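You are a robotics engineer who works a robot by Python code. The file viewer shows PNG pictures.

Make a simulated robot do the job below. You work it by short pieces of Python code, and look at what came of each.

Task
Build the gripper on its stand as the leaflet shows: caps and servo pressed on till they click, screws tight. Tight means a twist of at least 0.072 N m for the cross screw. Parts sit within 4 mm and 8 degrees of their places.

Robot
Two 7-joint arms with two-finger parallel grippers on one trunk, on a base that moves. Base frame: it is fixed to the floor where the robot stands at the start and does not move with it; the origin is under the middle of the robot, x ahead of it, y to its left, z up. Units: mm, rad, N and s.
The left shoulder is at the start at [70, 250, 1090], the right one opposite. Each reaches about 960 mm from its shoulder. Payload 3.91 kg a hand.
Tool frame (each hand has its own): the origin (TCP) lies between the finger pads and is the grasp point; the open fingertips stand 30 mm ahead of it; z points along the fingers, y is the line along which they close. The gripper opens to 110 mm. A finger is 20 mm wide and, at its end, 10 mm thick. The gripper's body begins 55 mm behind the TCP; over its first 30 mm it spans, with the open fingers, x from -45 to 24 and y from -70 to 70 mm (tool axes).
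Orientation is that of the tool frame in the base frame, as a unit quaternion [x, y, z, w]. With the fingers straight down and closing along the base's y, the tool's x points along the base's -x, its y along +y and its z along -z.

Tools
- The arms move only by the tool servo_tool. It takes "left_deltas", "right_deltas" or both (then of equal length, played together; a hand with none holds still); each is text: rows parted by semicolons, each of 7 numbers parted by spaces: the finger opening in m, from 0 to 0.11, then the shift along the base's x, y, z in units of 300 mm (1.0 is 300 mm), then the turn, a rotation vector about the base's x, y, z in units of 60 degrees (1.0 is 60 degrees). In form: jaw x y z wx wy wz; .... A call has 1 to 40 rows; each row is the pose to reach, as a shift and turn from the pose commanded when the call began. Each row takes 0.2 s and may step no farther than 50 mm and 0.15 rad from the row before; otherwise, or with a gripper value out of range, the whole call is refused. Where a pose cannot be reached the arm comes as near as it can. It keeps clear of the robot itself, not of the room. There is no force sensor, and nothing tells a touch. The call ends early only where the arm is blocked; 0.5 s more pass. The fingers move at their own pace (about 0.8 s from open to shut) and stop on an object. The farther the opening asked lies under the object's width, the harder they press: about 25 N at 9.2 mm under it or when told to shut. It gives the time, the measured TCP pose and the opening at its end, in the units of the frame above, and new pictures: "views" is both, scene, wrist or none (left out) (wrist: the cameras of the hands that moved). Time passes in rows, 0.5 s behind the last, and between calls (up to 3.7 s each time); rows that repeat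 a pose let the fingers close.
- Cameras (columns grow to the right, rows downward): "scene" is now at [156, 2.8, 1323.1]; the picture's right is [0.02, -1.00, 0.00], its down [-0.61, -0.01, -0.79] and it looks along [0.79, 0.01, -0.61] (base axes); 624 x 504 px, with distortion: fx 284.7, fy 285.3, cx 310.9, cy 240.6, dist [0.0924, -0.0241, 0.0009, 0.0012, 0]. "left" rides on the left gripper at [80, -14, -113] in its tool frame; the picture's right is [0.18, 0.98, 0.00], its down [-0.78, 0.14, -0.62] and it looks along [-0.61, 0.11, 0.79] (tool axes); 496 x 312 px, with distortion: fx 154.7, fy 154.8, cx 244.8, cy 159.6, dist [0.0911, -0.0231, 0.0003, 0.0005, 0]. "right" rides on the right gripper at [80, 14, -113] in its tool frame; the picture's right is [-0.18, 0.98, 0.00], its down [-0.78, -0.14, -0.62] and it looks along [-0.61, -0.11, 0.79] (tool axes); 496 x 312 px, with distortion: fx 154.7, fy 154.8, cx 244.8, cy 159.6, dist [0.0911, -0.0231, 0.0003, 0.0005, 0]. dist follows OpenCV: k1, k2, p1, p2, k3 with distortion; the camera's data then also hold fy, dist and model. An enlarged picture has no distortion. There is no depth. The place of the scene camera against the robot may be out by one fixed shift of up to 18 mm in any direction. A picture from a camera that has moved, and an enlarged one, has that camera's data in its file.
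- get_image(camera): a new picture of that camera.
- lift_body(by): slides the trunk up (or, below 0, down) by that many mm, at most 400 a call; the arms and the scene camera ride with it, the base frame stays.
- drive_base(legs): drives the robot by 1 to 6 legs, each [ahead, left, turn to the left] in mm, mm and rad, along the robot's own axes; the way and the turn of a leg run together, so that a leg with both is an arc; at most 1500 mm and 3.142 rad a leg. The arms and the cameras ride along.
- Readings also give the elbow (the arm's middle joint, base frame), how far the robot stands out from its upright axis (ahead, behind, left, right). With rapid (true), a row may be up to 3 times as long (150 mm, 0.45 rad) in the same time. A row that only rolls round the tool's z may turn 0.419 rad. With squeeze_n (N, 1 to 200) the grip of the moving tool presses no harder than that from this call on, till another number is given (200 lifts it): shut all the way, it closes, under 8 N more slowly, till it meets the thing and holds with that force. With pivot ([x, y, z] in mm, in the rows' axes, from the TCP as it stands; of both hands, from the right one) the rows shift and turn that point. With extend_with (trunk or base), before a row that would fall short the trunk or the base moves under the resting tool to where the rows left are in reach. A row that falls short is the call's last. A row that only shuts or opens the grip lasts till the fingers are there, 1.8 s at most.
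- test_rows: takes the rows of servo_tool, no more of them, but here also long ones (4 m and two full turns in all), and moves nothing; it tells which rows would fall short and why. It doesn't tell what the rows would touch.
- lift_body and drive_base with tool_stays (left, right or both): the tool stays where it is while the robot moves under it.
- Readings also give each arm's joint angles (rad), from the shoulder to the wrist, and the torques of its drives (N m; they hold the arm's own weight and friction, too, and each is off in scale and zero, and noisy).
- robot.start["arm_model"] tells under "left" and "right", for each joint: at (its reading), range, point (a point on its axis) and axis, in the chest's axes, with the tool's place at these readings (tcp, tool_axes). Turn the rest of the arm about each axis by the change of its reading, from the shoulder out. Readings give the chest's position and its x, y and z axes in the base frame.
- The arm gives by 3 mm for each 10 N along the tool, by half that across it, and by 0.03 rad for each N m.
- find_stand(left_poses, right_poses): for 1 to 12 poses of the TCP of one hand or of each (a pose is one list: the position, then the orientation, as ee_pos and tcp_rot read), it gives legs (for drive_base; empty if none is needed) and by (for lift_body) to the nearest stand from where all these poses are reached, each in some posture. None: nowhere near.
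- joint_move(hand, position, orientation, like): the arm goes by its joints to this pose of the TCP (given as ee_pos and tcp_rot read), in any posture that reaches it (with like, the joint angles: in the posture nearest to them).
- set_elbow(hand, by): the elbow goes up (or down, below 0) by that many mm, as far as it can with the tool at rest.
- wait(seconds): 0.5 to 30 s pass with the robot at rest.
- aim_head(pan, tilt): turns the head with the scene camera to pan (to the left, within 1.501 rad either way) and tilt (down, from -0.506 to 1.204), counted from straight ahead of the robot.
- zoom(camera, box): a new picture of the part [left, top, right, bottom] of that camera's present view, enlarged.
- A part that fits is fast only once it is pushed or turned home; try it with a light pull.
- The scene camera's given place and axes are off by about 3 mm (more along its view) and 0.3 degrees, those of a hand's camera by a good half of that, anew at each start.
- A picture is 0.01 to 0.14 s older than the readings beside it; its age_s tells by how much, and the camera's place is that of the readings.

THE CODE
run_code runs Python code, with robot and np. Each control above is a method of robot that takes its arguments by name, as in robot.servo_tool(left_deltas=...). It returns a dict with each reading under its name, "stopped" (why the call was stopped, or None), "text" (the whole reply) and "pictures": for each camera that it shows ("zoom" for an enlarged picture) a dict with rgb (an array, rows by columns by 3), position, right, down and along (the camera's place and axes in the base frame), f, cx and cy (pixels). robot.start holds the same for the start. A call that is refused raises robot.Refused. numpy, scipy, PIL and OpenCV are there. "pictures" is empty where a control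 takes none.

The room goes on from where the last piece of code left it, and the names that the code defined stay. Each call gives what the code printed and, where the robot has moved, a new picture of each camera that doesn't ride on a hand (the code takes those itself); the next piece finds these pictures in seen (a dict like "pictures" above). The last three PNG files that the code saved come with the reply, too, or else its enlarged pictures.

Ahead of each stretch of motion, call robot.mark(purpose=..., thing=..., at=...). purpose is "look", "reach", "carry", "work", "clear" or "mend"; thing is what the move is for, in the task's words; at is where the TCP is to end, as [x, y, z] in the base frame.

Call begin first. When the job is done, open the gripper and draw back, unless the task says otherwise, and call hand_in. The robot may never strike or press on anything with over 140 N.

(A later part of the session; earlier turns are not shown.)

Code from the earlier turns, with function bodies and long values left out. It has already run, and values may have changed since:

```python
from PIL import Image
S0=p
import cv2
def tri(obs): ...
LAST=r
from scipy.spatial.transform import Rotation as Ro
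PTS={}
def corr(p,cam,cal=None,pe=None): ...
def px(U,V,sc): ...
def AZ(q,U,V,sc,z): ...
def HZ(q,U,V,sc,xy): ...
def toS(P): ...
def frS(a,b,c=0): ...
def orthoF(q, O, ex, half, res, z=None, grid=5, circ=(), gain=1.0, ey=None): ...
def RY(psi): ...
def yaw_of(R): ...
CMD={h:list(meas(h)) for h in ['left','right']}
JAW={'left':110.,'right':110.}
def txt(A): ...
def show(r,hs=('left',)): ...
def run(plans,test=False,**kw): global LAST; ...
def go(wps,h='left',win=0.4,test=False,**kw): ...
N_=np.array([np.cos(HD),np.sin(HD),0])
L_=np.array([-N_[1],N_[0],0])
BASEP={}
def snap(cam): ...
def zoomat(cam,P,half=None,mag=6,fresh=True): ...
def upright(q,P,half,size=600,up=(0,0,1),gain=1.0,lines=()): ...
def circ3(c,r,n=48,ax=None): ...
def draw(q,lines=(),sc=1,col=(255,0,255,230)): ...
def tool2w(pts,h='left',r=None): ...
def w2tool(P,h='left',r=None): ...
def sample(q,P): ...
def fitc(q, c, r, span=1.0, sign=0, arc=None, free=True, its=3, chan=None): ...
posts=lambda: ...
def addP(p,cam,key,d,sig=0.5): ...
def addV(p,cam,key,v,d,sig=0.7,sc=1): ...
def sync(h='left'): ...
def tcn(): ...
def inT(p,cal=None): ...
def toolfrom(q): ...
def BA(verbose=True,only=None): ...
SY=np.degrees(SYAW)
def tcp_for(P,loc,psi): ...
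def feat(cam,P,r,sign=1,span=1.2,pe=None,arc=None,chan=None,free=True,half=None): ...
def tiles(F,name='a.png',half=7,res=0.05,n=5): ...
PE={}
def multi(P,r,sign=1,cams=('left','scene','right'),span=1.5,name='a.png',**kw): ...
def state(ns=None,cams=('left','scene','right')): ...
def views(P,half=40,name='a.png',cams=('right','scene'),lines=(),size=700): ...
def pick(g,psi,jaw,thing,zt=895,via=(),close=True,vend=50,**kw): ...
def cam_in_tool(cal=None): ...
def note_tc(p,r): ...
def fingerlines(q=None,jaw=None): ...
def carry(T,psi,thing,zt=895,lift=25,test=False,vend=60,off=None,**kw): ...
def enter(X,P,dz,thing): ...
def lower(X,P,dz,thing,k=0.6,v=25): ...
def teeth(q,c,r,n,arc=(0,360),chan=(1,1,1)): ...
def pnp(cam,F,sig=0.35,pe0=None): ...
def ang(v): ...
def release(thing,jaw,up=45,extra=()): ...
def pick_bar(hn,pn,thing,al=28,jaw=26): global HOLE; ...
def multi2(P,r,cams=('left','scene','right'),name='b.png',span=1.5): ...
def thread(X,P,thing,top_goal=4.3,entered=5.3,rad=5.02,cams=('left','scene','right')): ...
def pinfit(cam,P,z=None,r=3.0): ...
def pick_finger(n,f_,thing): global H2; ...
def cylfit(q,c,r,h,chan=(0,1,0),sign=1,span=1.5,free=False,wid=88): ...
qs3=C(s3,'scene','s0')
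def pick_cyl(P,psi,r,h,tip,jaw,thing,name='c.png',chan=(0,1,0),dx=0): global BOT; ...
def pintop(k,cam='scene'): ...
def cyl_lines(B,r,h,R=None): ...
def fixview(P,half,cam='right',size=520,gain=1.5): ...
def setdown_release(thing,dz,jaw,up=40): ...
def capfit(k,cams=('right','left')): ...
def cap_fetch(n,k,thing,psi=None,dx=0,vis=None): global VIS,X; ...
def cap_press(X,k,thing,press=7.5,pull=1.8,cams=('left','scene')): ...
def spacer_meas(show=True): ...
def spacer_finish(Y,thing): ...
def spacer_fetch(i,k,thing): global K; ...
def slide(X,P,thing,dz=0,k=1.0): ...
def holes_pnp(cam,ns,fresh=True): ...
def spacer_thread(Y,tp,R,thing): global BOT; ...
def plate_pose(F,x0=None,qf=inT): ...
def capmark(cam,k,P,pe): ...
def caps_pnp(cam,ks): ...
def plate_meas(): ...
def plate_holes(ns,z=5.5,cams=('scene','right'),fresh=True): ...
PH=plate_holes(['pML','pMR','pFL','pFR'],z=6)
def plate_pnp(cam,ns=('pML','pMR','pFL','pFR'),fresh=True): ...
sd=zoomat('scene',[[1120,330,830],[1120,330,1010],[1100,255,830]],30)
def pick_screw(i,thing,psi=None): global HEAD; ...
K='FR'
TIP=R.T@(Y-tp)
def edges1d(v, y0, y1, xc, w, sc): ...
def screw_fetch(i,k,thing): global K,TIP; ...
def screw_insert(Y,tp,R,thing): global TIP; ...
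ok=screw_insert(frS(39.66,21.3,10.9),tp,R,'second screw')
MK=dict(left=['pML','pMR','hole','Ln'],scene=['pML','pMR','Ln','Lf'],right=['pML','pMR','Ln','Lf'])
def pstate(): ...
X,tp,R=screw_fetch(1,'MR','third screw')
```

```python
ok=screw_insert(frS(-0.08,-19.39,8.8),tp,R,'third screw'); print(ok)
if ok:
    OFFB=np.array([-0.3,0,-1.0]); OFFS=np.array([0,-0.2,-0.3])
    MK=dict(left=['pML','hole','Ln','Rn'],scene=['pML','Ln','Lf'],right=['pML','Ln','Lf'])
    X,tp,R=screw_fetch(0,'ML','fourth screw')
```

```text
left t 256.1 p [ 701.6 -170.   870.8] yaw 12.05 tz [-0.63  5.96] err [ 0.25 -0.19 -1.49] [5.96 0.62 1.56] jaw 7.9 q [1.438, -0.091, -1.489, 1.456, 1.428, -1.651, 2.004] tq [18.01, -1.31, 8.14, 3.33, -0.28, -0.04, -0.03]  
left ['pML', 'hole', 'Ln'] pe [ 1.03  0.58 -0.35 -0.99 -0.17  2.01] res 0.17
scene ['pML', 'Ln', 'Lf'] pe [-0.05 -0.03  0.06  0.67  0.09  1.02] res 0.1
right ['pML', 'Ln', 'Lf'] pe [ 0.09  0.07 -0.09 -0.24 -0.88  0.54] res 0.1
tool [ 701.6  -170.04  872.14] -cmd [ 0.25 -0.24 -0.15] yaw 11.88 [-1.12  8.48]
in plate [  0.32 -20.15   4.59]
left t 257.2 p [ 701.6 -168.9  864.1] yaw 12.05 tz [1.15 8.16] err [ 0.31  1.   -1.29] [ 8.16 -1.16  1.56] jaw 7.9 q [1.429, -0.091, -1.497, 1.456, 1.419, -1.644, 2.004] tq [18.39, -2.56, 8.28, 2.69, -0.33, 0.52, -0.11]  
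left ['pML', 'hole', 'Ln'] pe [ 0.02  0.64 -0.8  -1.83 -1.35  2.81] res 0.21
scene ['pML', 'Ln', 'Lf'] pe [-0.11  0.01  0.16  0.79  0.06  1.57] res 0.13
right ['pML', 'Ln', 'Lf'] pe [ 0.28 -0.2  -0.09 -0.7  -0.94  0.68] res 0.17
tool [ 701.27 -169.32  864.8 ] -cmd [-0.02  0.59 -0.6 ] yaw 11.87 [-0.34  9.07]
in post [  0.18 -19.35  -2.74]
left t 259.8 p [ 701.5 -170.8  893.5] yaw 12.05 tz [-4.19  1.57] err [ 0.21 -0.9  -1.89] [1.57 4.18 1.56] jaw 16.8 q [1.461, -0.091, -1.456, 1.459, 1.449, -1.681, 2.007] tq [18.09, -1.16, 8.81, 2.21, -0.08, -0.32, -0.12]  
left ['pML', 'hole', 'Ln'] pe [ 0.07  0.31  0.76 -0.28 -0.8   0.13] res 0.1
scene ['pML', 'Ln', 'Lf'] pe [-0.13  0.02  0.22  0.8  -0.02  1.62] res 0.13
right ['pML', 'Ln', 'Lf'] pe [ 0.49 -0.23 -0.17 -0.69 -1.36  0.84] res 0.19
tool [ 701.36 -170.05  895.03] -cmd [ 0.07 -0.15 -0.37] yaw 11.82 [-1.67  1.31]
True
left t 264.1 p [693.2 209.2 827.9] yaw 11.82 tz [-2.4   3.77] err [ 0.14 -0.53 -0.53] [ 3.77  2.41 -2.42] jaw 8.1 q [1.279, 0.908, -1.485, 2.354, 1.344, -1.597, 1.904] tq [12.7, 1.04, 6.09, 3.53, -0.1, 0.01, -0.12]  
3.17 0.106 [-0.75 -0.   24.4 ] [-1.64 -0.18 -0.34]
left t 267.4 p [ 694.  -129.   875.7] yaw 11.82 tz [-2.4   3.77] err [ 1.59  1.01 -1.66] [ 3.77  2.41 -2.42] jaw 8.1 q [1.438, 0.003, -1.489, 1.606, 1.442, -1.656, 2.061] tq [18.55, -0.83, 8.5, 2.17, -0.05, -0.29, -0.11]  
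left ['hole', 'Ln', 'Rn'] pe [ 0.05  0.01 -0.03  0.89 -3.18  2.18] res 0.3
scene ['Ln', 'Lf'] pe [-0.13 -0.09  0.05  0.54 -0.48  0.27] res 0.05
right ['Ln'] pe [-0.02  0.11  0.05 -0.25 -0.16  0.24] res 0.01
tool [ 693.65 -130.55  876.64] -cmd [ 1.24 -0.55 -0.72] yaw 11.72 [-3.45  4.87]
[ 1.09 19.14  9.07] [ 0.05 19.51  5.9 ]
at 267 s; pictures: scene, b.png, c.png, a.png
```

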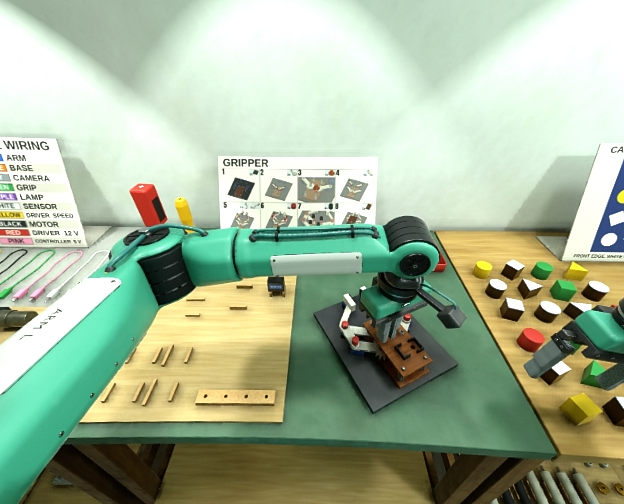

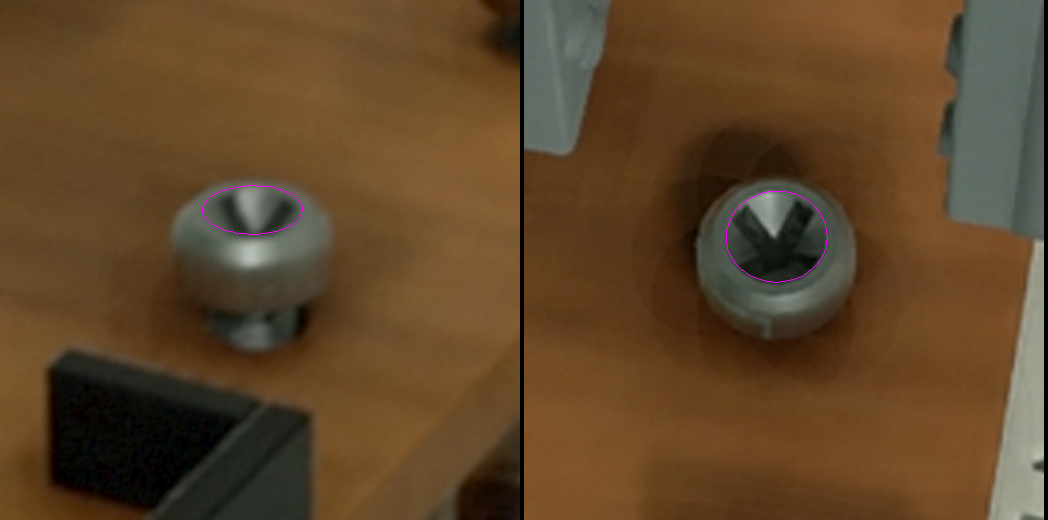

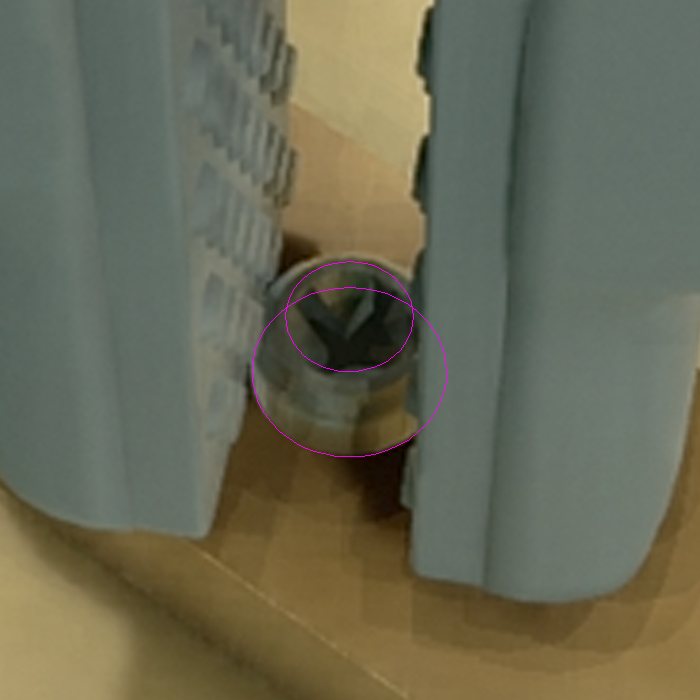

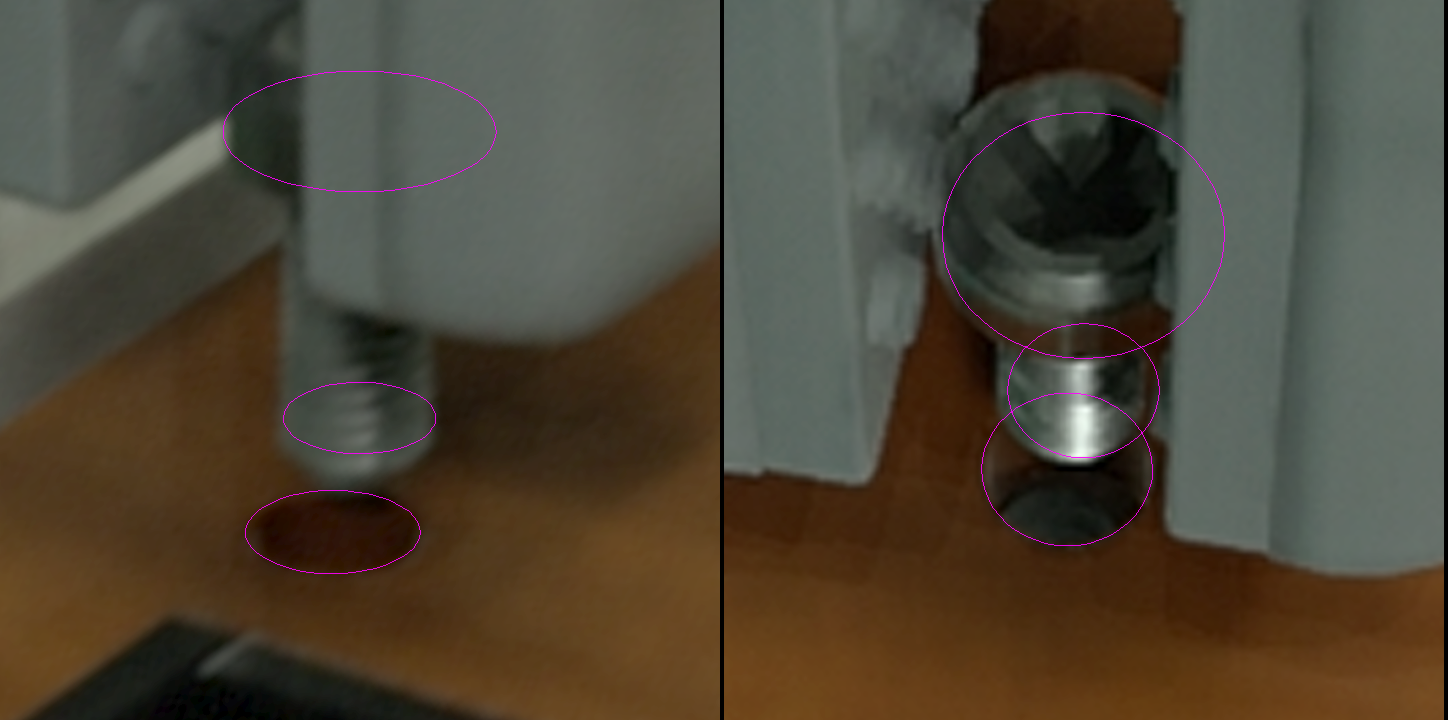

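```python
ok=screw_insert(frS(1.25,19.5,8.4),tp,R,'fourth screw'); print(ok)
```

```text
left t 268.4 p [ 691.6 -130.8  872.6] yaw 11.82 tz [-2.4   3.77] err [ 0.44 -0.7  -0.36] [ 3.77  2.41 -2.42] jaw 8.1 q [1.433, 0.002, -1.494, 1.609, 1.436, -1.653, 2.065] tq [18.19, -1.11, 8.49, 2.5, -0.34, -0.21, -0.13]  
left ['hole', 'Ln', 'Rn'] pe [-0.22  0.6  -0.27  0.62 -0.05  1.97] res 0.36
scene ['Ln', 'Lf'] pe [-0.14 -0.09  0.05  0.56 -0.52  0.31] res 0.06
right ['Ln'] pe [-0.02  0.08  0.04 -0.19 -0.15  0.18] res 0.01
tool [ 691.63 -130.98  873.12] -cmd [ 0.47 -0.88  0.17] yaw 11.82 [-4.94  6.44]
in plate [-0.86 19.58  4.89]
left t 269.5 p [ 691.2 -130.5  865.3] yaw 11.82 tz [-2.19  1.78] err [-0.37 -0.54 -0.47] [ 1.78  2.2  -2.42] jaw 8.1 q [1.424, 0.005, -1.501, 1.611, 1.426, -1.646, 2.063] tq [17.09, -1.43, 7.86, 2.15, 0.01, -0.42, -0.05]  
left ['hole', 'Ln', 'Rn'] pe [-0.79  0.07 -0.35  2.15  0.69  0.75] res 0.4
scene ['Ln', 'Lf'] pe [-0.05 -0.09  0.04  0.5  -0.23  0.06] res 0.01
right ['Ln'] pe [-0.03  0.03  0.05 -0.09 -0.18  0.05] res 0.0
tool [ 692.08 -130.46  866.09] -cmd [ 0.5  -0.5   0.33] yaw 11.84 [-2.42  4.61]
in post [-0.23 19.9  -2.14]
left t 271.4 p [ 690.5 -129.2  895.7] yaw 11.93 tz [-4.6   5.55] err [-1.07  0.76 -0.07] [ 5.55  4.6  -0.43] jaw 16.7 q [1.459, 0.0, -1.461, 1.614, 1.464, -1.688, 2.072] tq [18.31, -0.82, 8.28, 2.31, -0.19, -0.31, -0.05]  
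left ['hole', 'Ln', 'Rn'] pe [-0.17 -0.44  0.05  1.88  0.04  1.87] res 0.34
scene ['Ln', 'Lf'] pe [-0.07 -0.11  0.04  0.61 -0.28  0.09] res 0.02
right ['Ln', 'Lf'] pe [-0.1   0.11  0.09 -0.38 -0.38  0.27] res 0.04
tool [ 690.87 -130.49  896.65] -cmd [-0.7  -0.53  0.88] yaw 11.88 [-5.18  7.31]
True
at 271 s; pictures: scene, b.png
```

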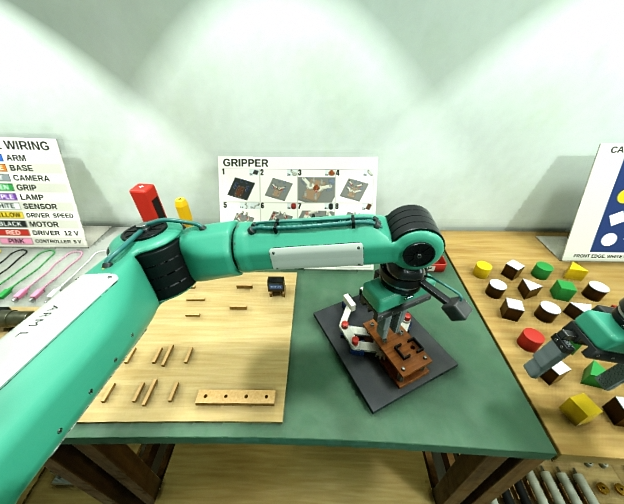

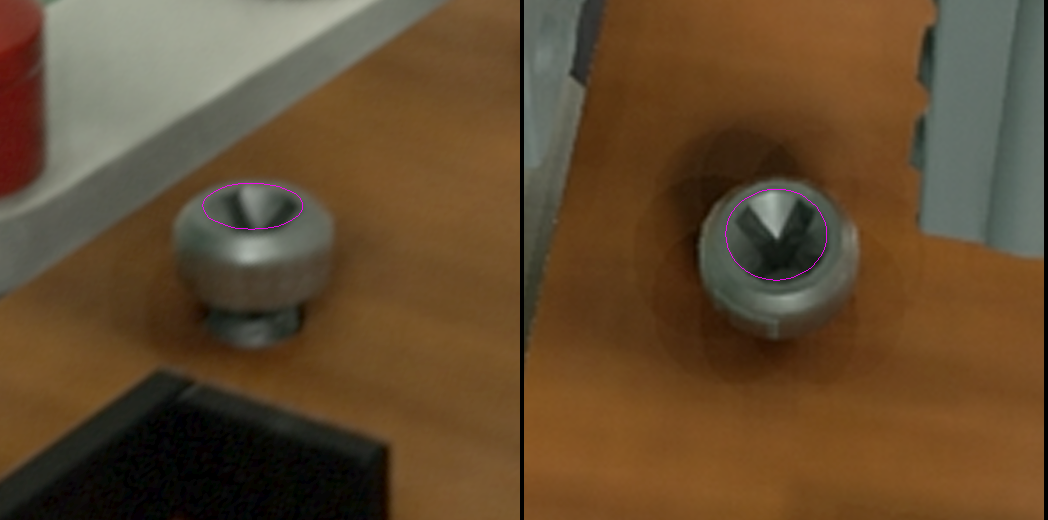

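```python
ZT=780.05
B0=AZ(qs3,668,253,2,ZT); print('block corner',B0,HZ(qs3,627,117,2,B0)); zb_=HZ(qs3,627,117,2,B0)[0]
DH=AZ(qs3,325,37,2,zb_); YH=AZ(qs3,533,52,2,zb_); print('holes',DH,YH,'block front left',AZ(qs3,150,84,2,zb_),'back right',AZ(qs3,697,10,2,zb_))
print('hole dia',np.linalg.norm(AZ(qs3,310,37,2,zb_)-AZ(qs3,341,37,2,zb_)),'shaft',np.linalg.norm(AZ(qs3,314,36,2,zb_)-AZ(qs3,333,36,2,zb_)))
qd=corr(sd,'scene',None,np.array([-0.07,-0.1,0,0.4,-0.4,0.1])); print('top',HZ(qd,349,186,2,DH),'yellow top',HZ(qd,785,325,2,YH))
zt_=HZ(qd,349,186,2,DH)[0]
orthoF(qd,np.r_[DH[:2],zt_],N_,35,0.1).save('a.png')
Image.fromarray(S0['rgb'][125:200,195:270]).resize((900,900),Image.LANCZOS).save('b.png')
print(DH@N_,DH@L_)
```

```text
block corner [1050.87  212.33  780.05] (np.float64(849.2), np.float64(0.88))
holes [1130.84  330.15  849.2 ] [1101.06  250.2   849.2 ] block front left [1114.99  390.31  849.2 ] back right [1114.36  188.7   849.2 ]
hole dia 12.167472877599714 shaft 7.462366045050556
top (np.float64(1004.97), np.float64(1.64)) yellow top (np.float64(977.36), np.float64(0.85))
1009.1767507503619 607.751454638145
at 271 s; pictures: a.png, b.png
```

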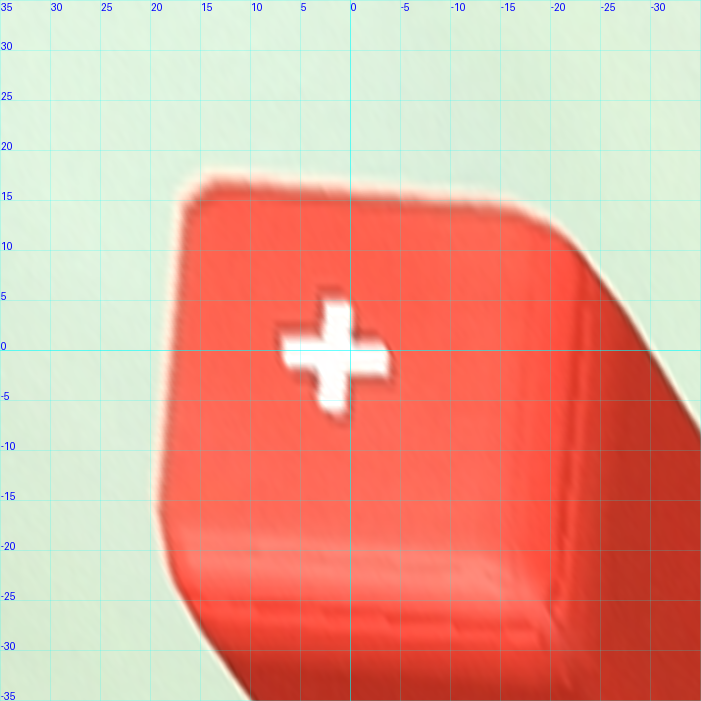

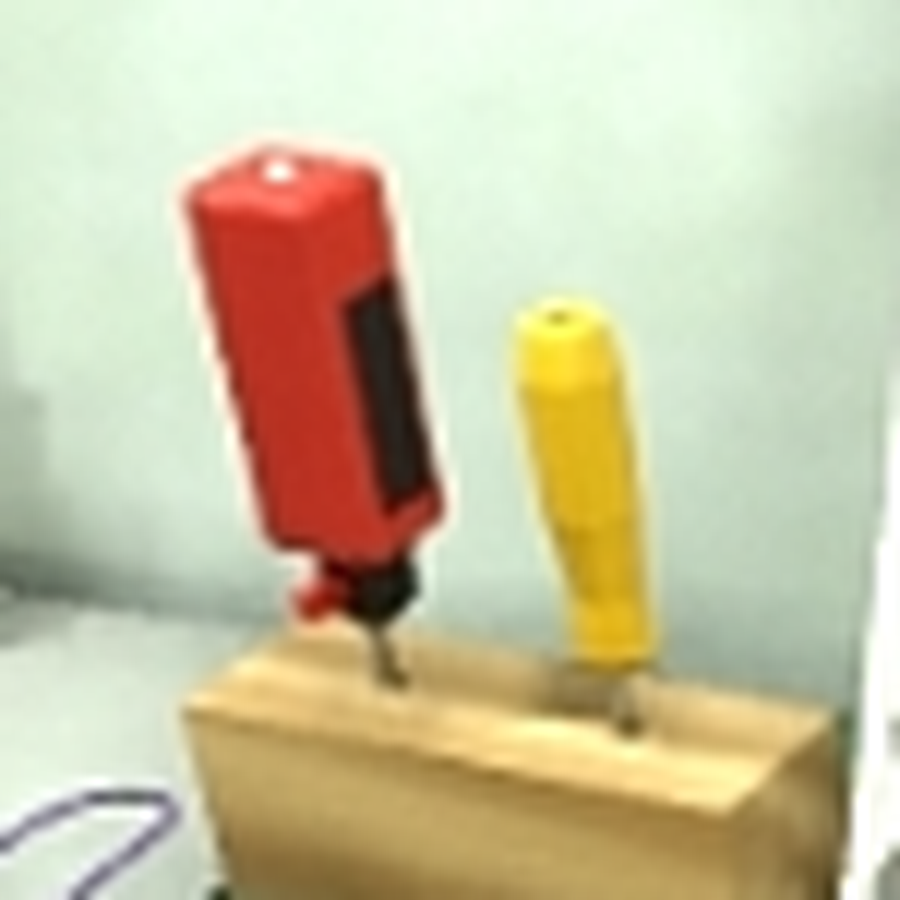

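```python
DT=np.array([1130.8,331.5,1005]); psiD=-19.5
wp=[dict(d=[0,0,20],v=150),dict(p=860*N_+590*L_+[0,0,1050],psi=psiD,jaw=70),dict(p=DT+[0,0,55])]
go(wp,test=True)
go(wp+[dict(p=DT-[0,0,48]),dict(d=[0,0,80])],test=True)
go([dict(p=frS(40,-20,190),psi=-20),dict(p=frS(0,-20,170)),dict(p=frS(0,20,200))],test=True)
print(robot.find_stand(left_poses=[list(map(float,np.r_[DT+[0,0,z],Ro.from_matrix(RY(psiD)).as_quat()])) for z in (55,-48)])['text'])
```

```text
20 rows every row is in reach
24 rows every row is in reach
9 rows every row is in reach
legs: [[0.0, 75.0, 0.0], [0.0, 0.0, -0.524]]
by: 100.0
at 271 s; pictures: scene
```

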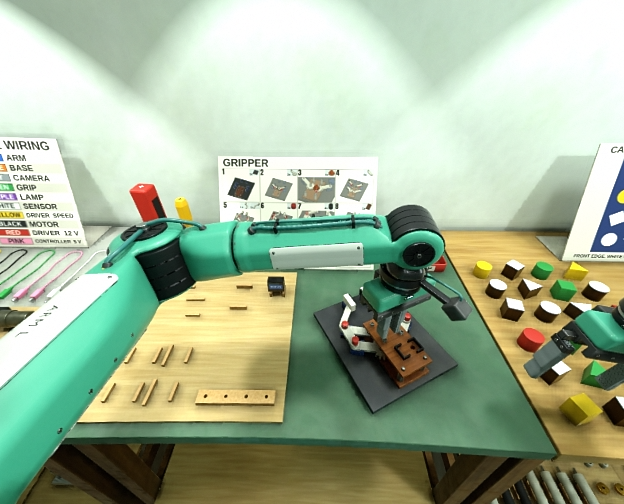

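```python
robot.mark(purpose='reach',thing='power screwdriver',at=(DT+[0,0,45]).tolist())
r=go([dict(d=[0,0,15],v=150),dict(p=850*N_+560*L_+[0,0,1045],psi=psiD,jaw=68),dict(p=DT+[0,0,48]-20*N_),dict(p=DT+[0,0,45],v=100)])
print(r['chest position'])
l=zoomat('left',DT,32); ql=corr(l,'left'); s=zoomat('scene',[DT+[0,0,30],np.r_[DH[:2],850]],30); qs=corr(s,'scene',None,PE['scene'])
draw(ql,[[DT]],2).save('a.png'); draw(qs,[[DT],[DH]]+fingerlines(ql),2).save('b.png')
```

```text
left t 276.6 p [1130.2  329.3 1048.3] yaw -19.70 tz [1.03 5.91] err [-0.6 -2.2 -1.7] [ 5.91 -1.02 -3.44] jaw 67.5 q [1.742, 0.52, -1.443, 0.616, 1.478, -1.813, 0.01] tq [22.2, -1.17, 4.82, 1.8, -0.28, -0.21, -0.07]  
[268.4, 127.2, 1090.2]
at 277 s; pictures: scene, a.png, b.png
```

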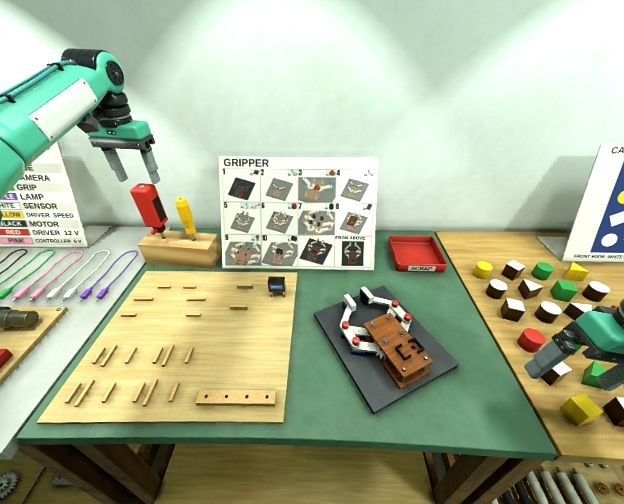

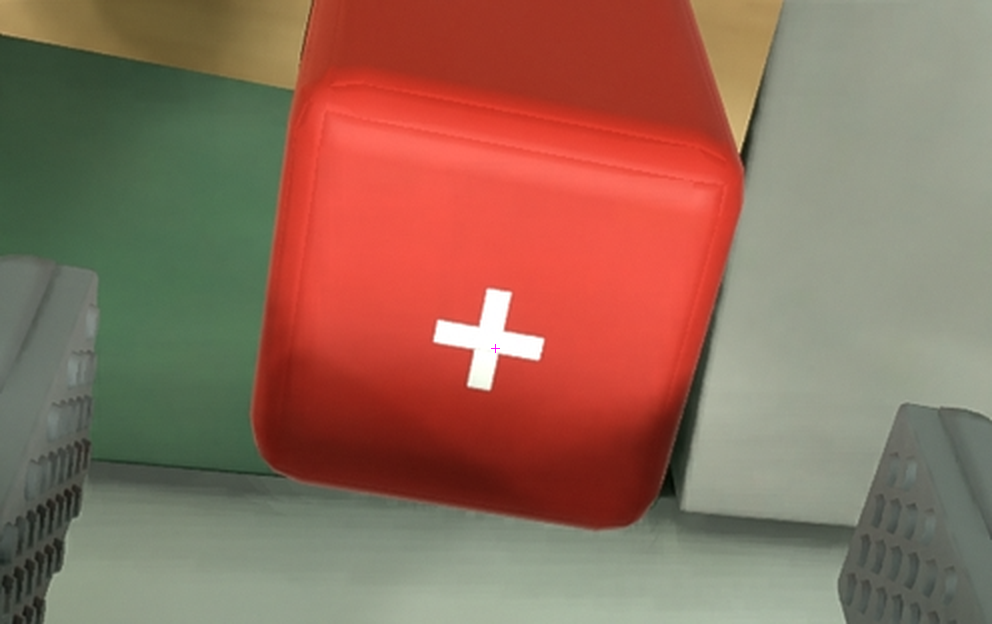

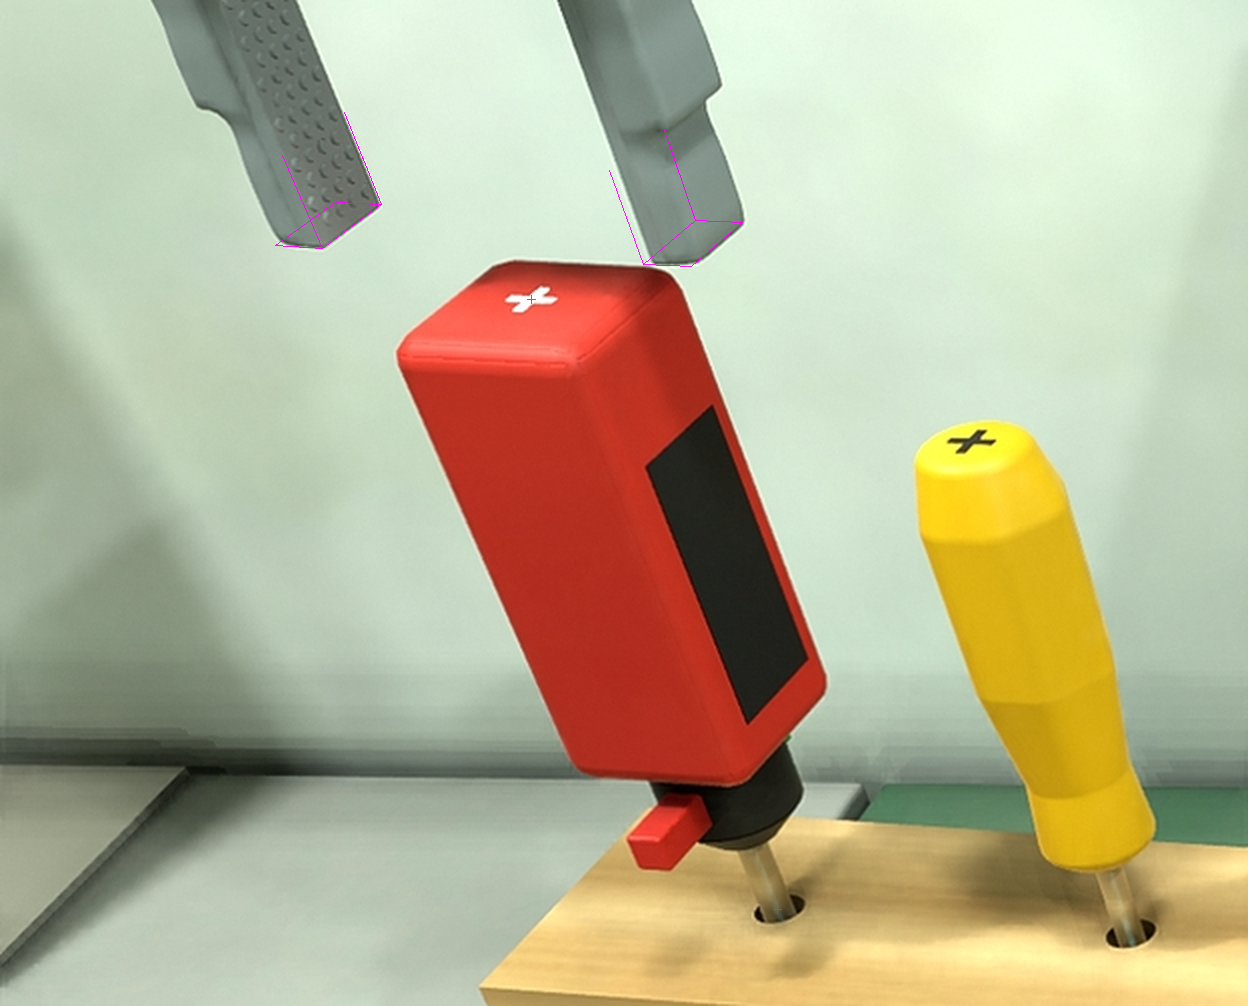

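```python
X,e=tri([(ql,*px(489,340,2)),(qs,*px(531,299,2))]); print(X,e); DT=X
A=AZ(ql,325,112,2,DT[2]);B=AZ(ql,722,184,2,DT[2]); print(ang(B-A)-90,np.linalg.norm(B-A)); psiD=ang(B-A)-90
tp,R=toolfrom(ql); print(tp,tp-CMD['left'][0],yaw_of(R),R[:2,2]*1e3)
print('hole',AZ(qs,779,909,2,849.2),'shaft',AZ(qs,777,914,2,849.2))
plate_pnp('scene',['hole','Ln','Lf','Rn','Rf']); plate_pnp('right',['Ln','Lf'])
def headfit(cam,P,pe=None):
    a=feat(cam,P,2.87,1,span=1.0,pe=PE[cam] if pe is None else pe,half=7); return a
F=[]
for k in ['ML','MR','FL','FR']:
    for cam in ['scene','right']:
        a=headfit(cam,PTS[k]+[0,0,13.3]); F.append(a); print(k,cam,toS(a['c']),a['r'],a['e'])
tiles(F[::2]+F[1::2],'a.png',n=4)
views(frS(20,0,8),40,name='b.png',size=750)
```

```text
[1129.46  331.13 1005.71] [0.07, 0.07]
-19.82214530753123 35.316309116927656
[1130.89  330.68 1049.35] [ 0.09 -0.82 -0.65] -19.651853501717014 [1.14 4.62]
hole [1130.88  329.74  849.2 ] shaft [1128.94  329.89  849.2 ]
scene ['hole', 'Ln', 'Lf', 'Rn', 'Rf'] pe [-0.15 -0.39  0.01  0.05 -0.13 -0.1 ] res 0.19
right ['Ln', 'Lf'] pe [-0.09  0.12  0.14 -0.54 -0.12  0.08] res 0.07
ML scene [-0.25 19.99 13.3 ] 2.87 0.039
ML right [-0.59 19.51 13.3 ] 2.58 0.149
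MR scene [ -0.04 -20.04  13.29] 2.86 0.045
MR right [ -0.1  -20.33  13.29] 2.36 0.177
FL scene [39.74 20.07 13.3 ] 2.83 0.049
FL right [40.55 20.56 13.3 ] 2.85 0.138
FR scene [ 39.9  -20.01  13.3 ] 2.86 0.043
FR right [ 39.73 -20.45  13.3 ] 2.27 0.151
at 277 s; pictures: a.png, b.png
```

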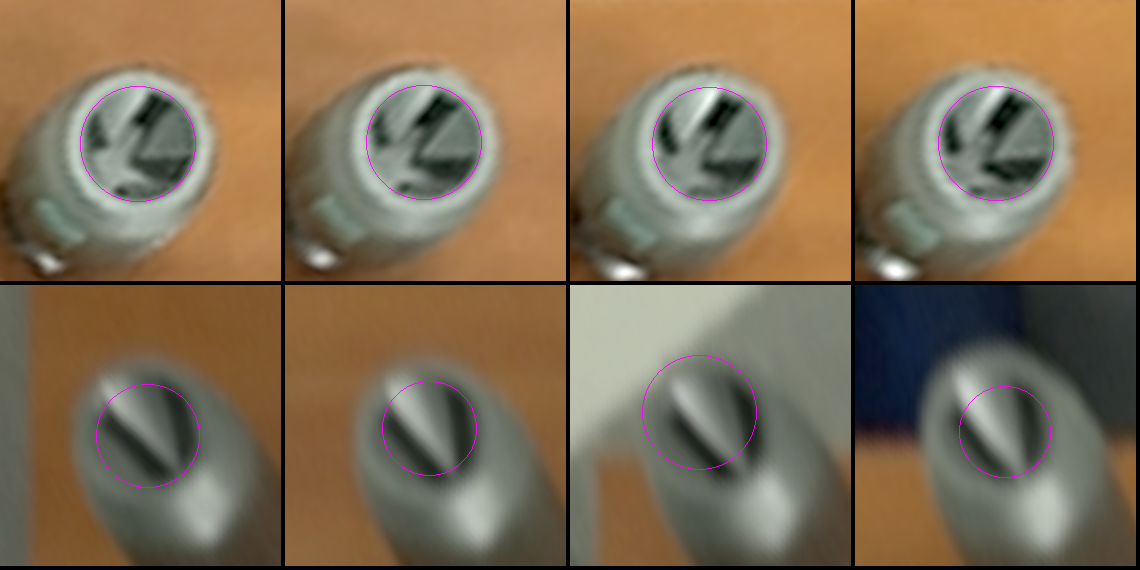

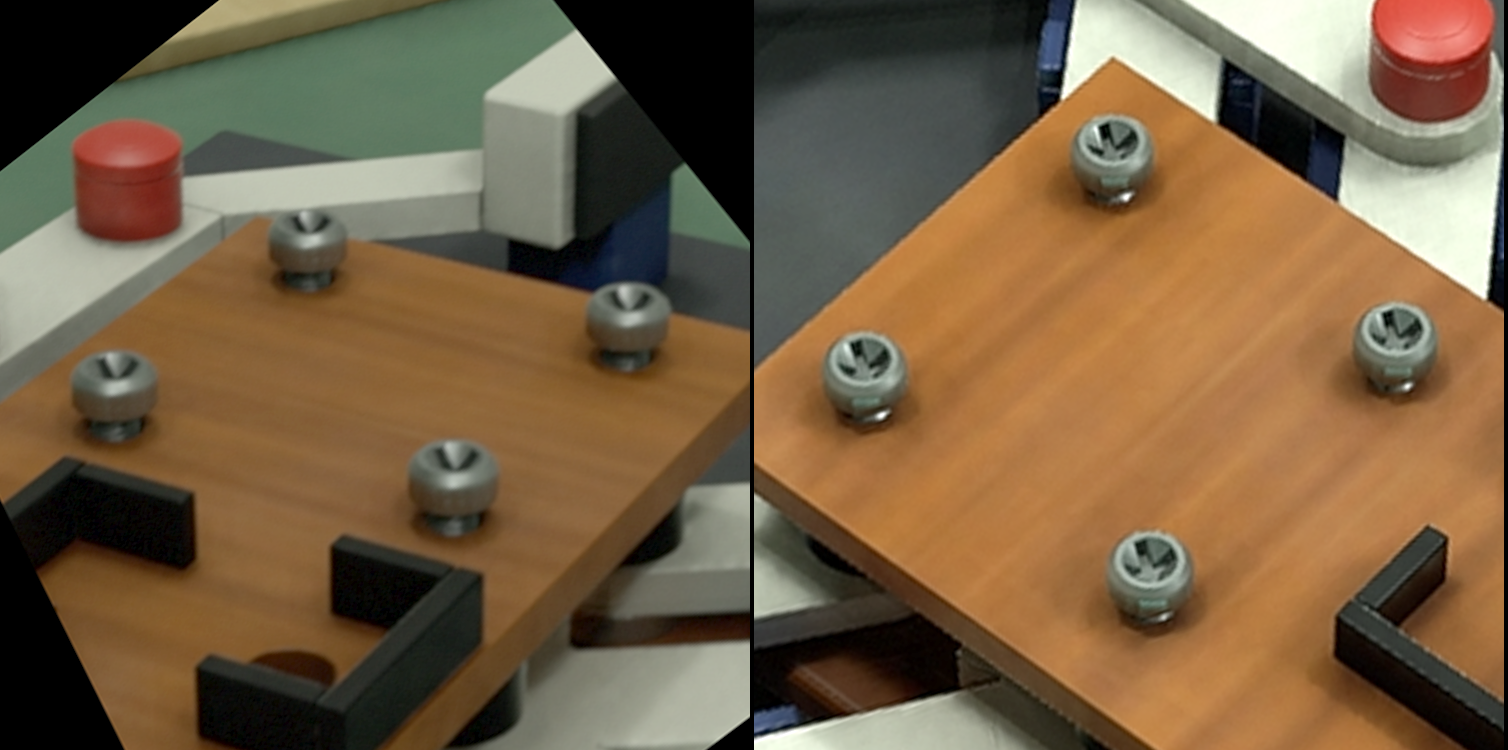

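```python
GD=np.array([1129.6,330.8,957.5]); cD=GD-[0.1,-0.8,-0.6]
robot.mark(purpose='reach',thing='power screwdriver',at=GD.tolist())
r=go([dict(p=cD+[0,0,60],psi=psiD+0.15,v=100),dict(p=cD,v=90,hold=0.4),dict(jaw=0,hold=0.6)])
CMD_D=[CMD['left'][0].copy(),CMD['left'][1].copy()]
snap('left'); ql=corr(BASEP['left'],'left'); print(toolfrom(ql)[0])
s=zoomat('scene',[DT+[0,0,10],np.r_[DH[:2],850]],30); qs=corr(s,'scene',None,PE['scene']); s_grip=s
draw(qs,[[DT],[DH]]+fingerlines(ql),2).save('b.png'); draw(ql,sc=2).save('a.png')
```

```text
left t 279.8 p [1129.4  330.5  956.8] yaw -19.81 tz [ 1.97 -0.34] err [-0.1 -1.1 -1.3] [-0.34 -1.97 -2.41] jaw 41.7 q [1.602, 0.59, -1.438, 0.75, 1.477, -1.686, 0.073] tq [22.65, 0.63, 5.62, 1.85, -0.75, -0.19, -0.12]  
[1130.34  330.11  956.46]
at 280 s; pictures: scene, b.png, a.png
```

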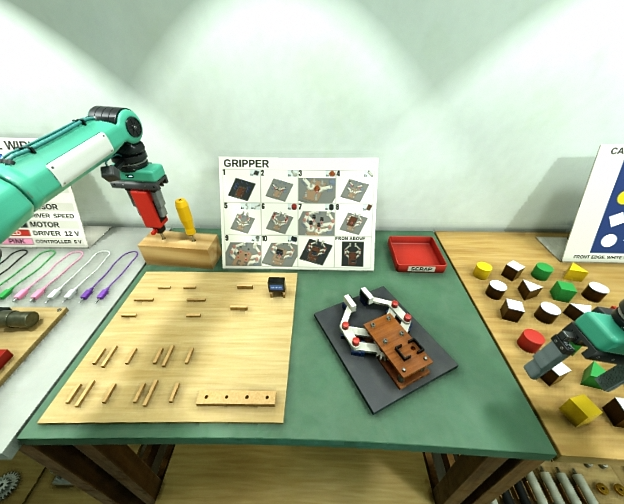

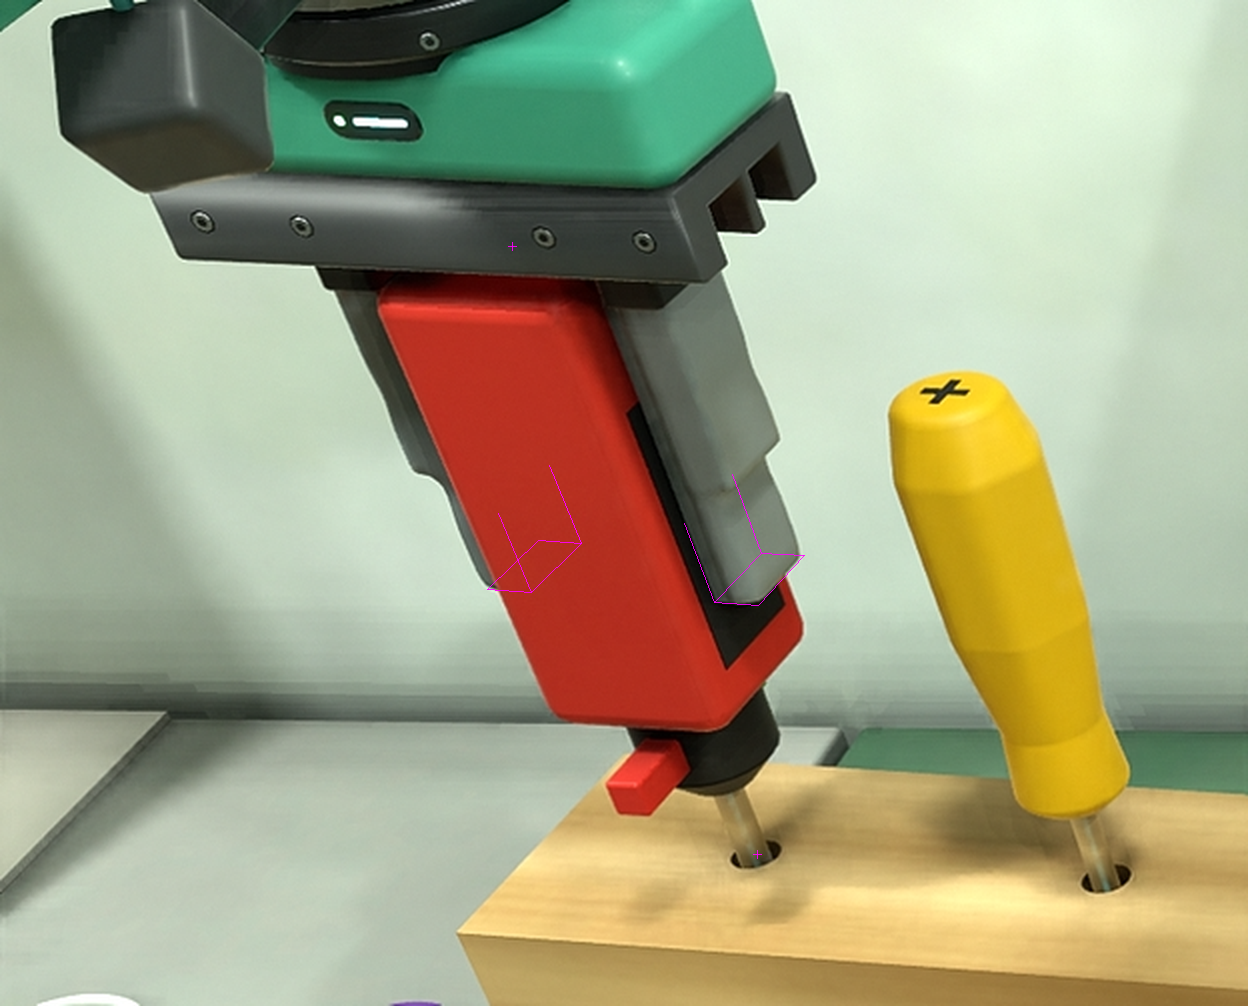

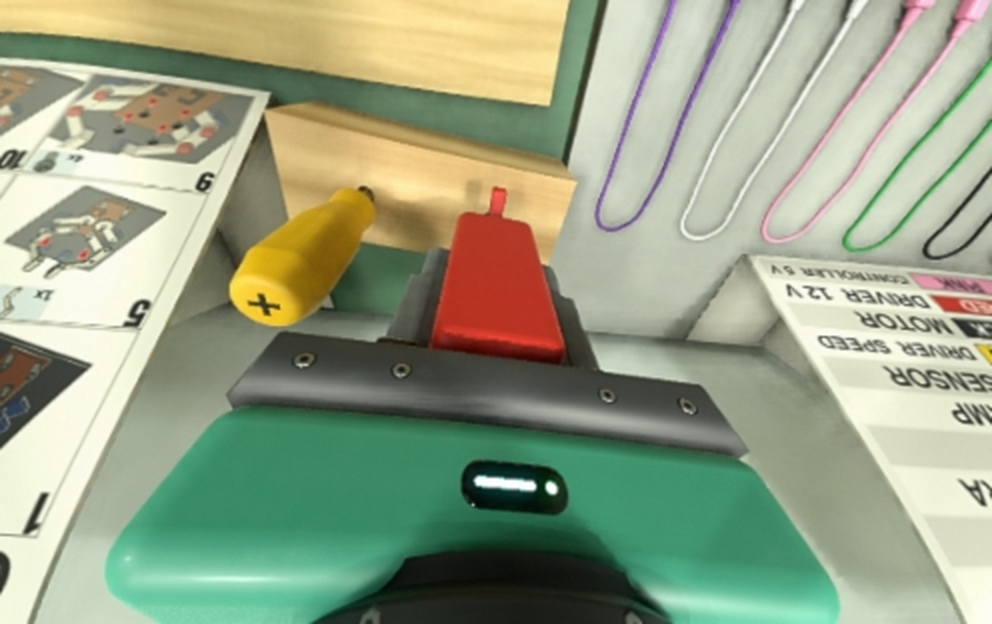

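```python
print(CMD['left'][0], JAW)
from PIL import Image
s=snap('scene'); l=snap('left')
print(s.keys())
Image.fromarray(s['rgb']).resize((1248,1008)).save('a.png')
Image.fromarray(l['rgb']).resize((992,624)).save('b.png')
```

```text
[1129.5  331.6  958.1] {'left': np.float64(0.0), 'right': np.float64(110.0)}
dict_keys(['position', 'right', 'down', 'along', 'f', 'cx', 'cy', 'fy', 'dist', 'model', 'age_s', 'rgb'])
at 280 s; pictures: a.png, b.png
```

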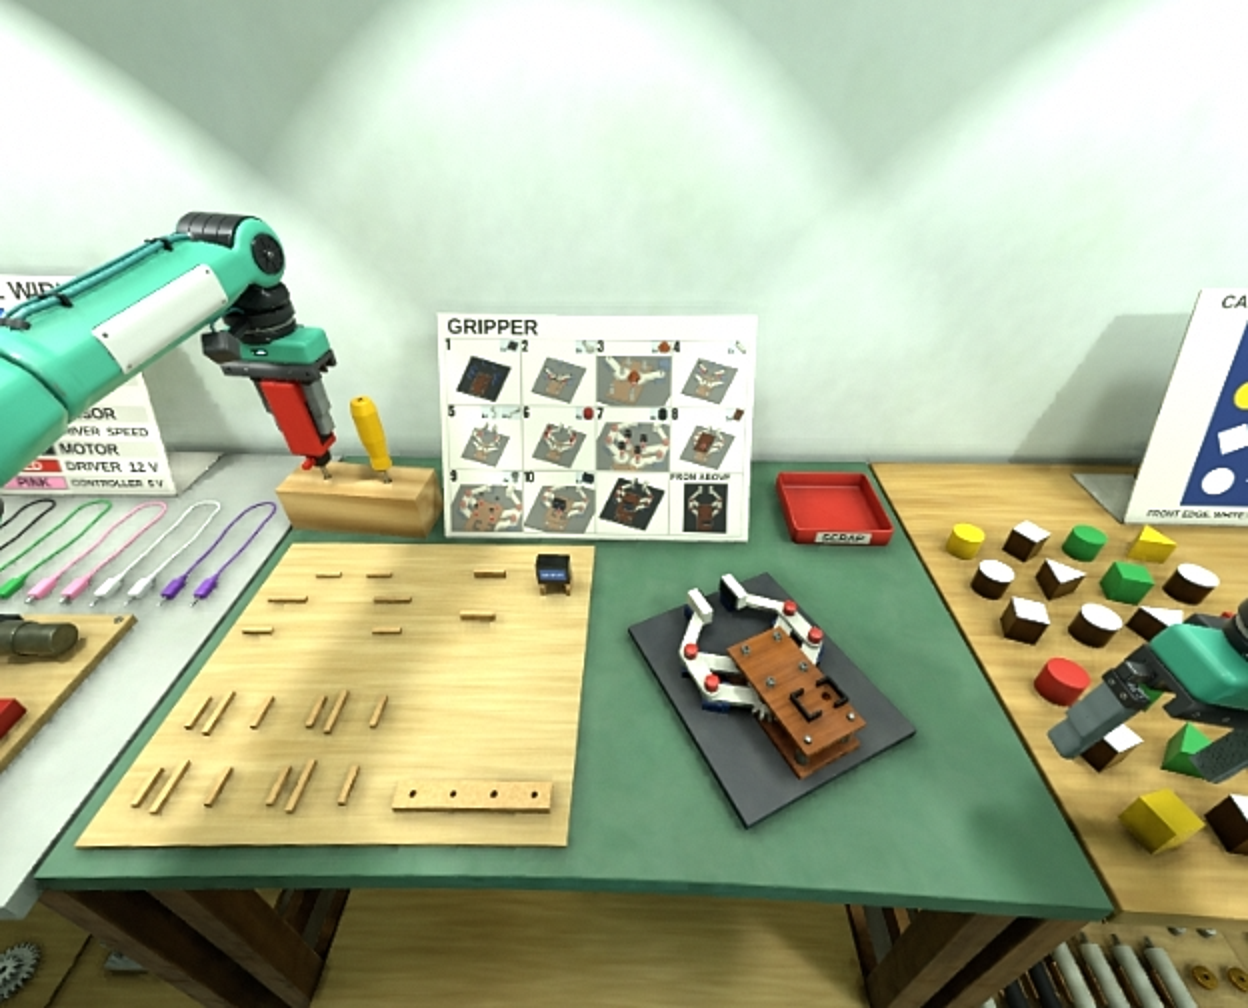

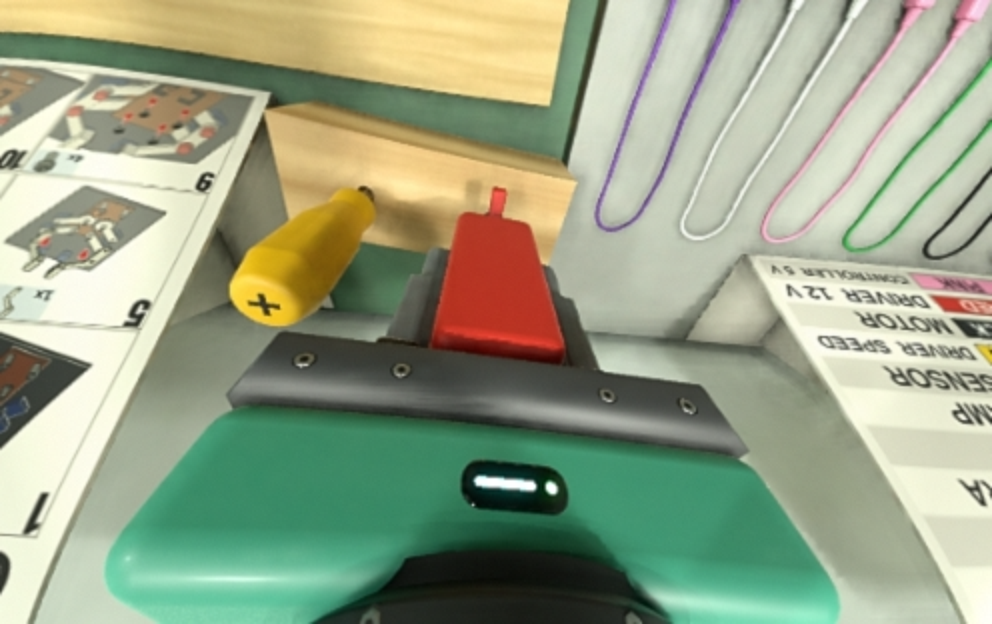

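```python
z=robot.zoom(camera='scene',box=[222,228,302,272])['pictures']['zoom']
Image.fromarray(z['rgb']).save('a.png')
z=robot.zoom(camera='scene',box=[130,180,210,260])['pictures']['zoom']
Image.fromarray(z['rgb']).save('b.png')
print(z['rgb'].shape)
```

```text
(503, 624, 3)
at 280 s; pictures: a.png, b.png
```

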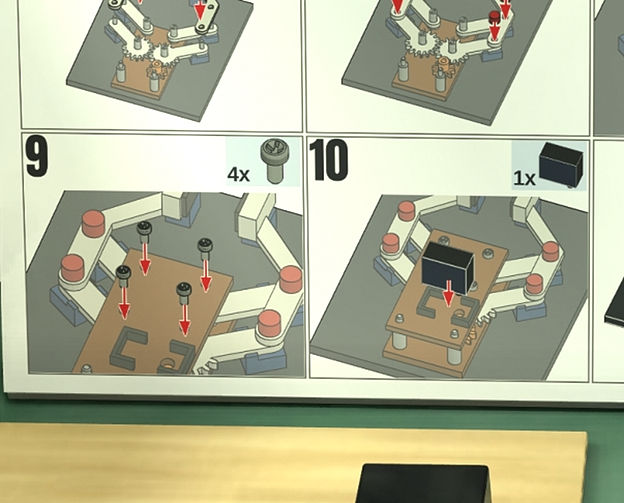

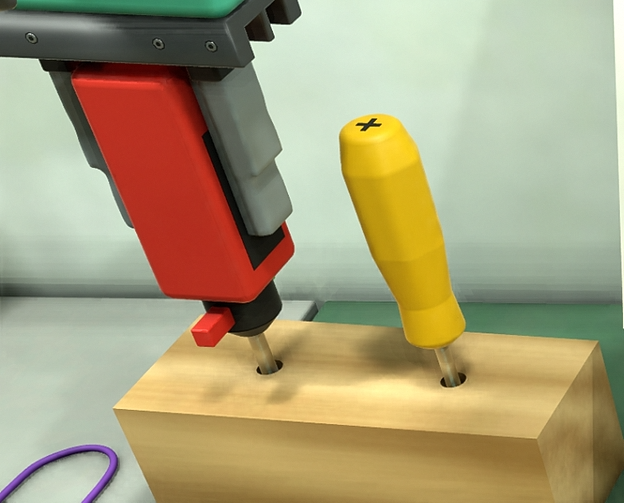

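```python
robot.mark(purpose='carry',thing='power screwdriver',at=(CMD['left'][0]+[0,0,80]).tolist())
r=go([dict(d=[0,0,80],v=80)])
print(r['stopped'])
z=robot.zoom(camera='scene',box=[115,165,215,245])['pictures']['zoom']
Image.fromarray(z['rgb']).save('a.png')
l=snap('left');Image.fromarray(l['rgb']).resize((992,624)).save('b.png')
```

```text
left t 281.7 p [1128.9  330.2 1037.5] yaw -19.59 tz [6.94 4.89] err [-0.6 -1.4 -0.6] [ 4.89 -6.94  1.53] jaw 41.7 q [1.71, 0.545, -1.407, 0.665, 1.452, -1.803, 0.033] tq [23.97, -0.8, 5.96, 2.47, -0.13, -0.29, -0.07]  
None
at 282 s; pictures: scene, a.png, b.png
```

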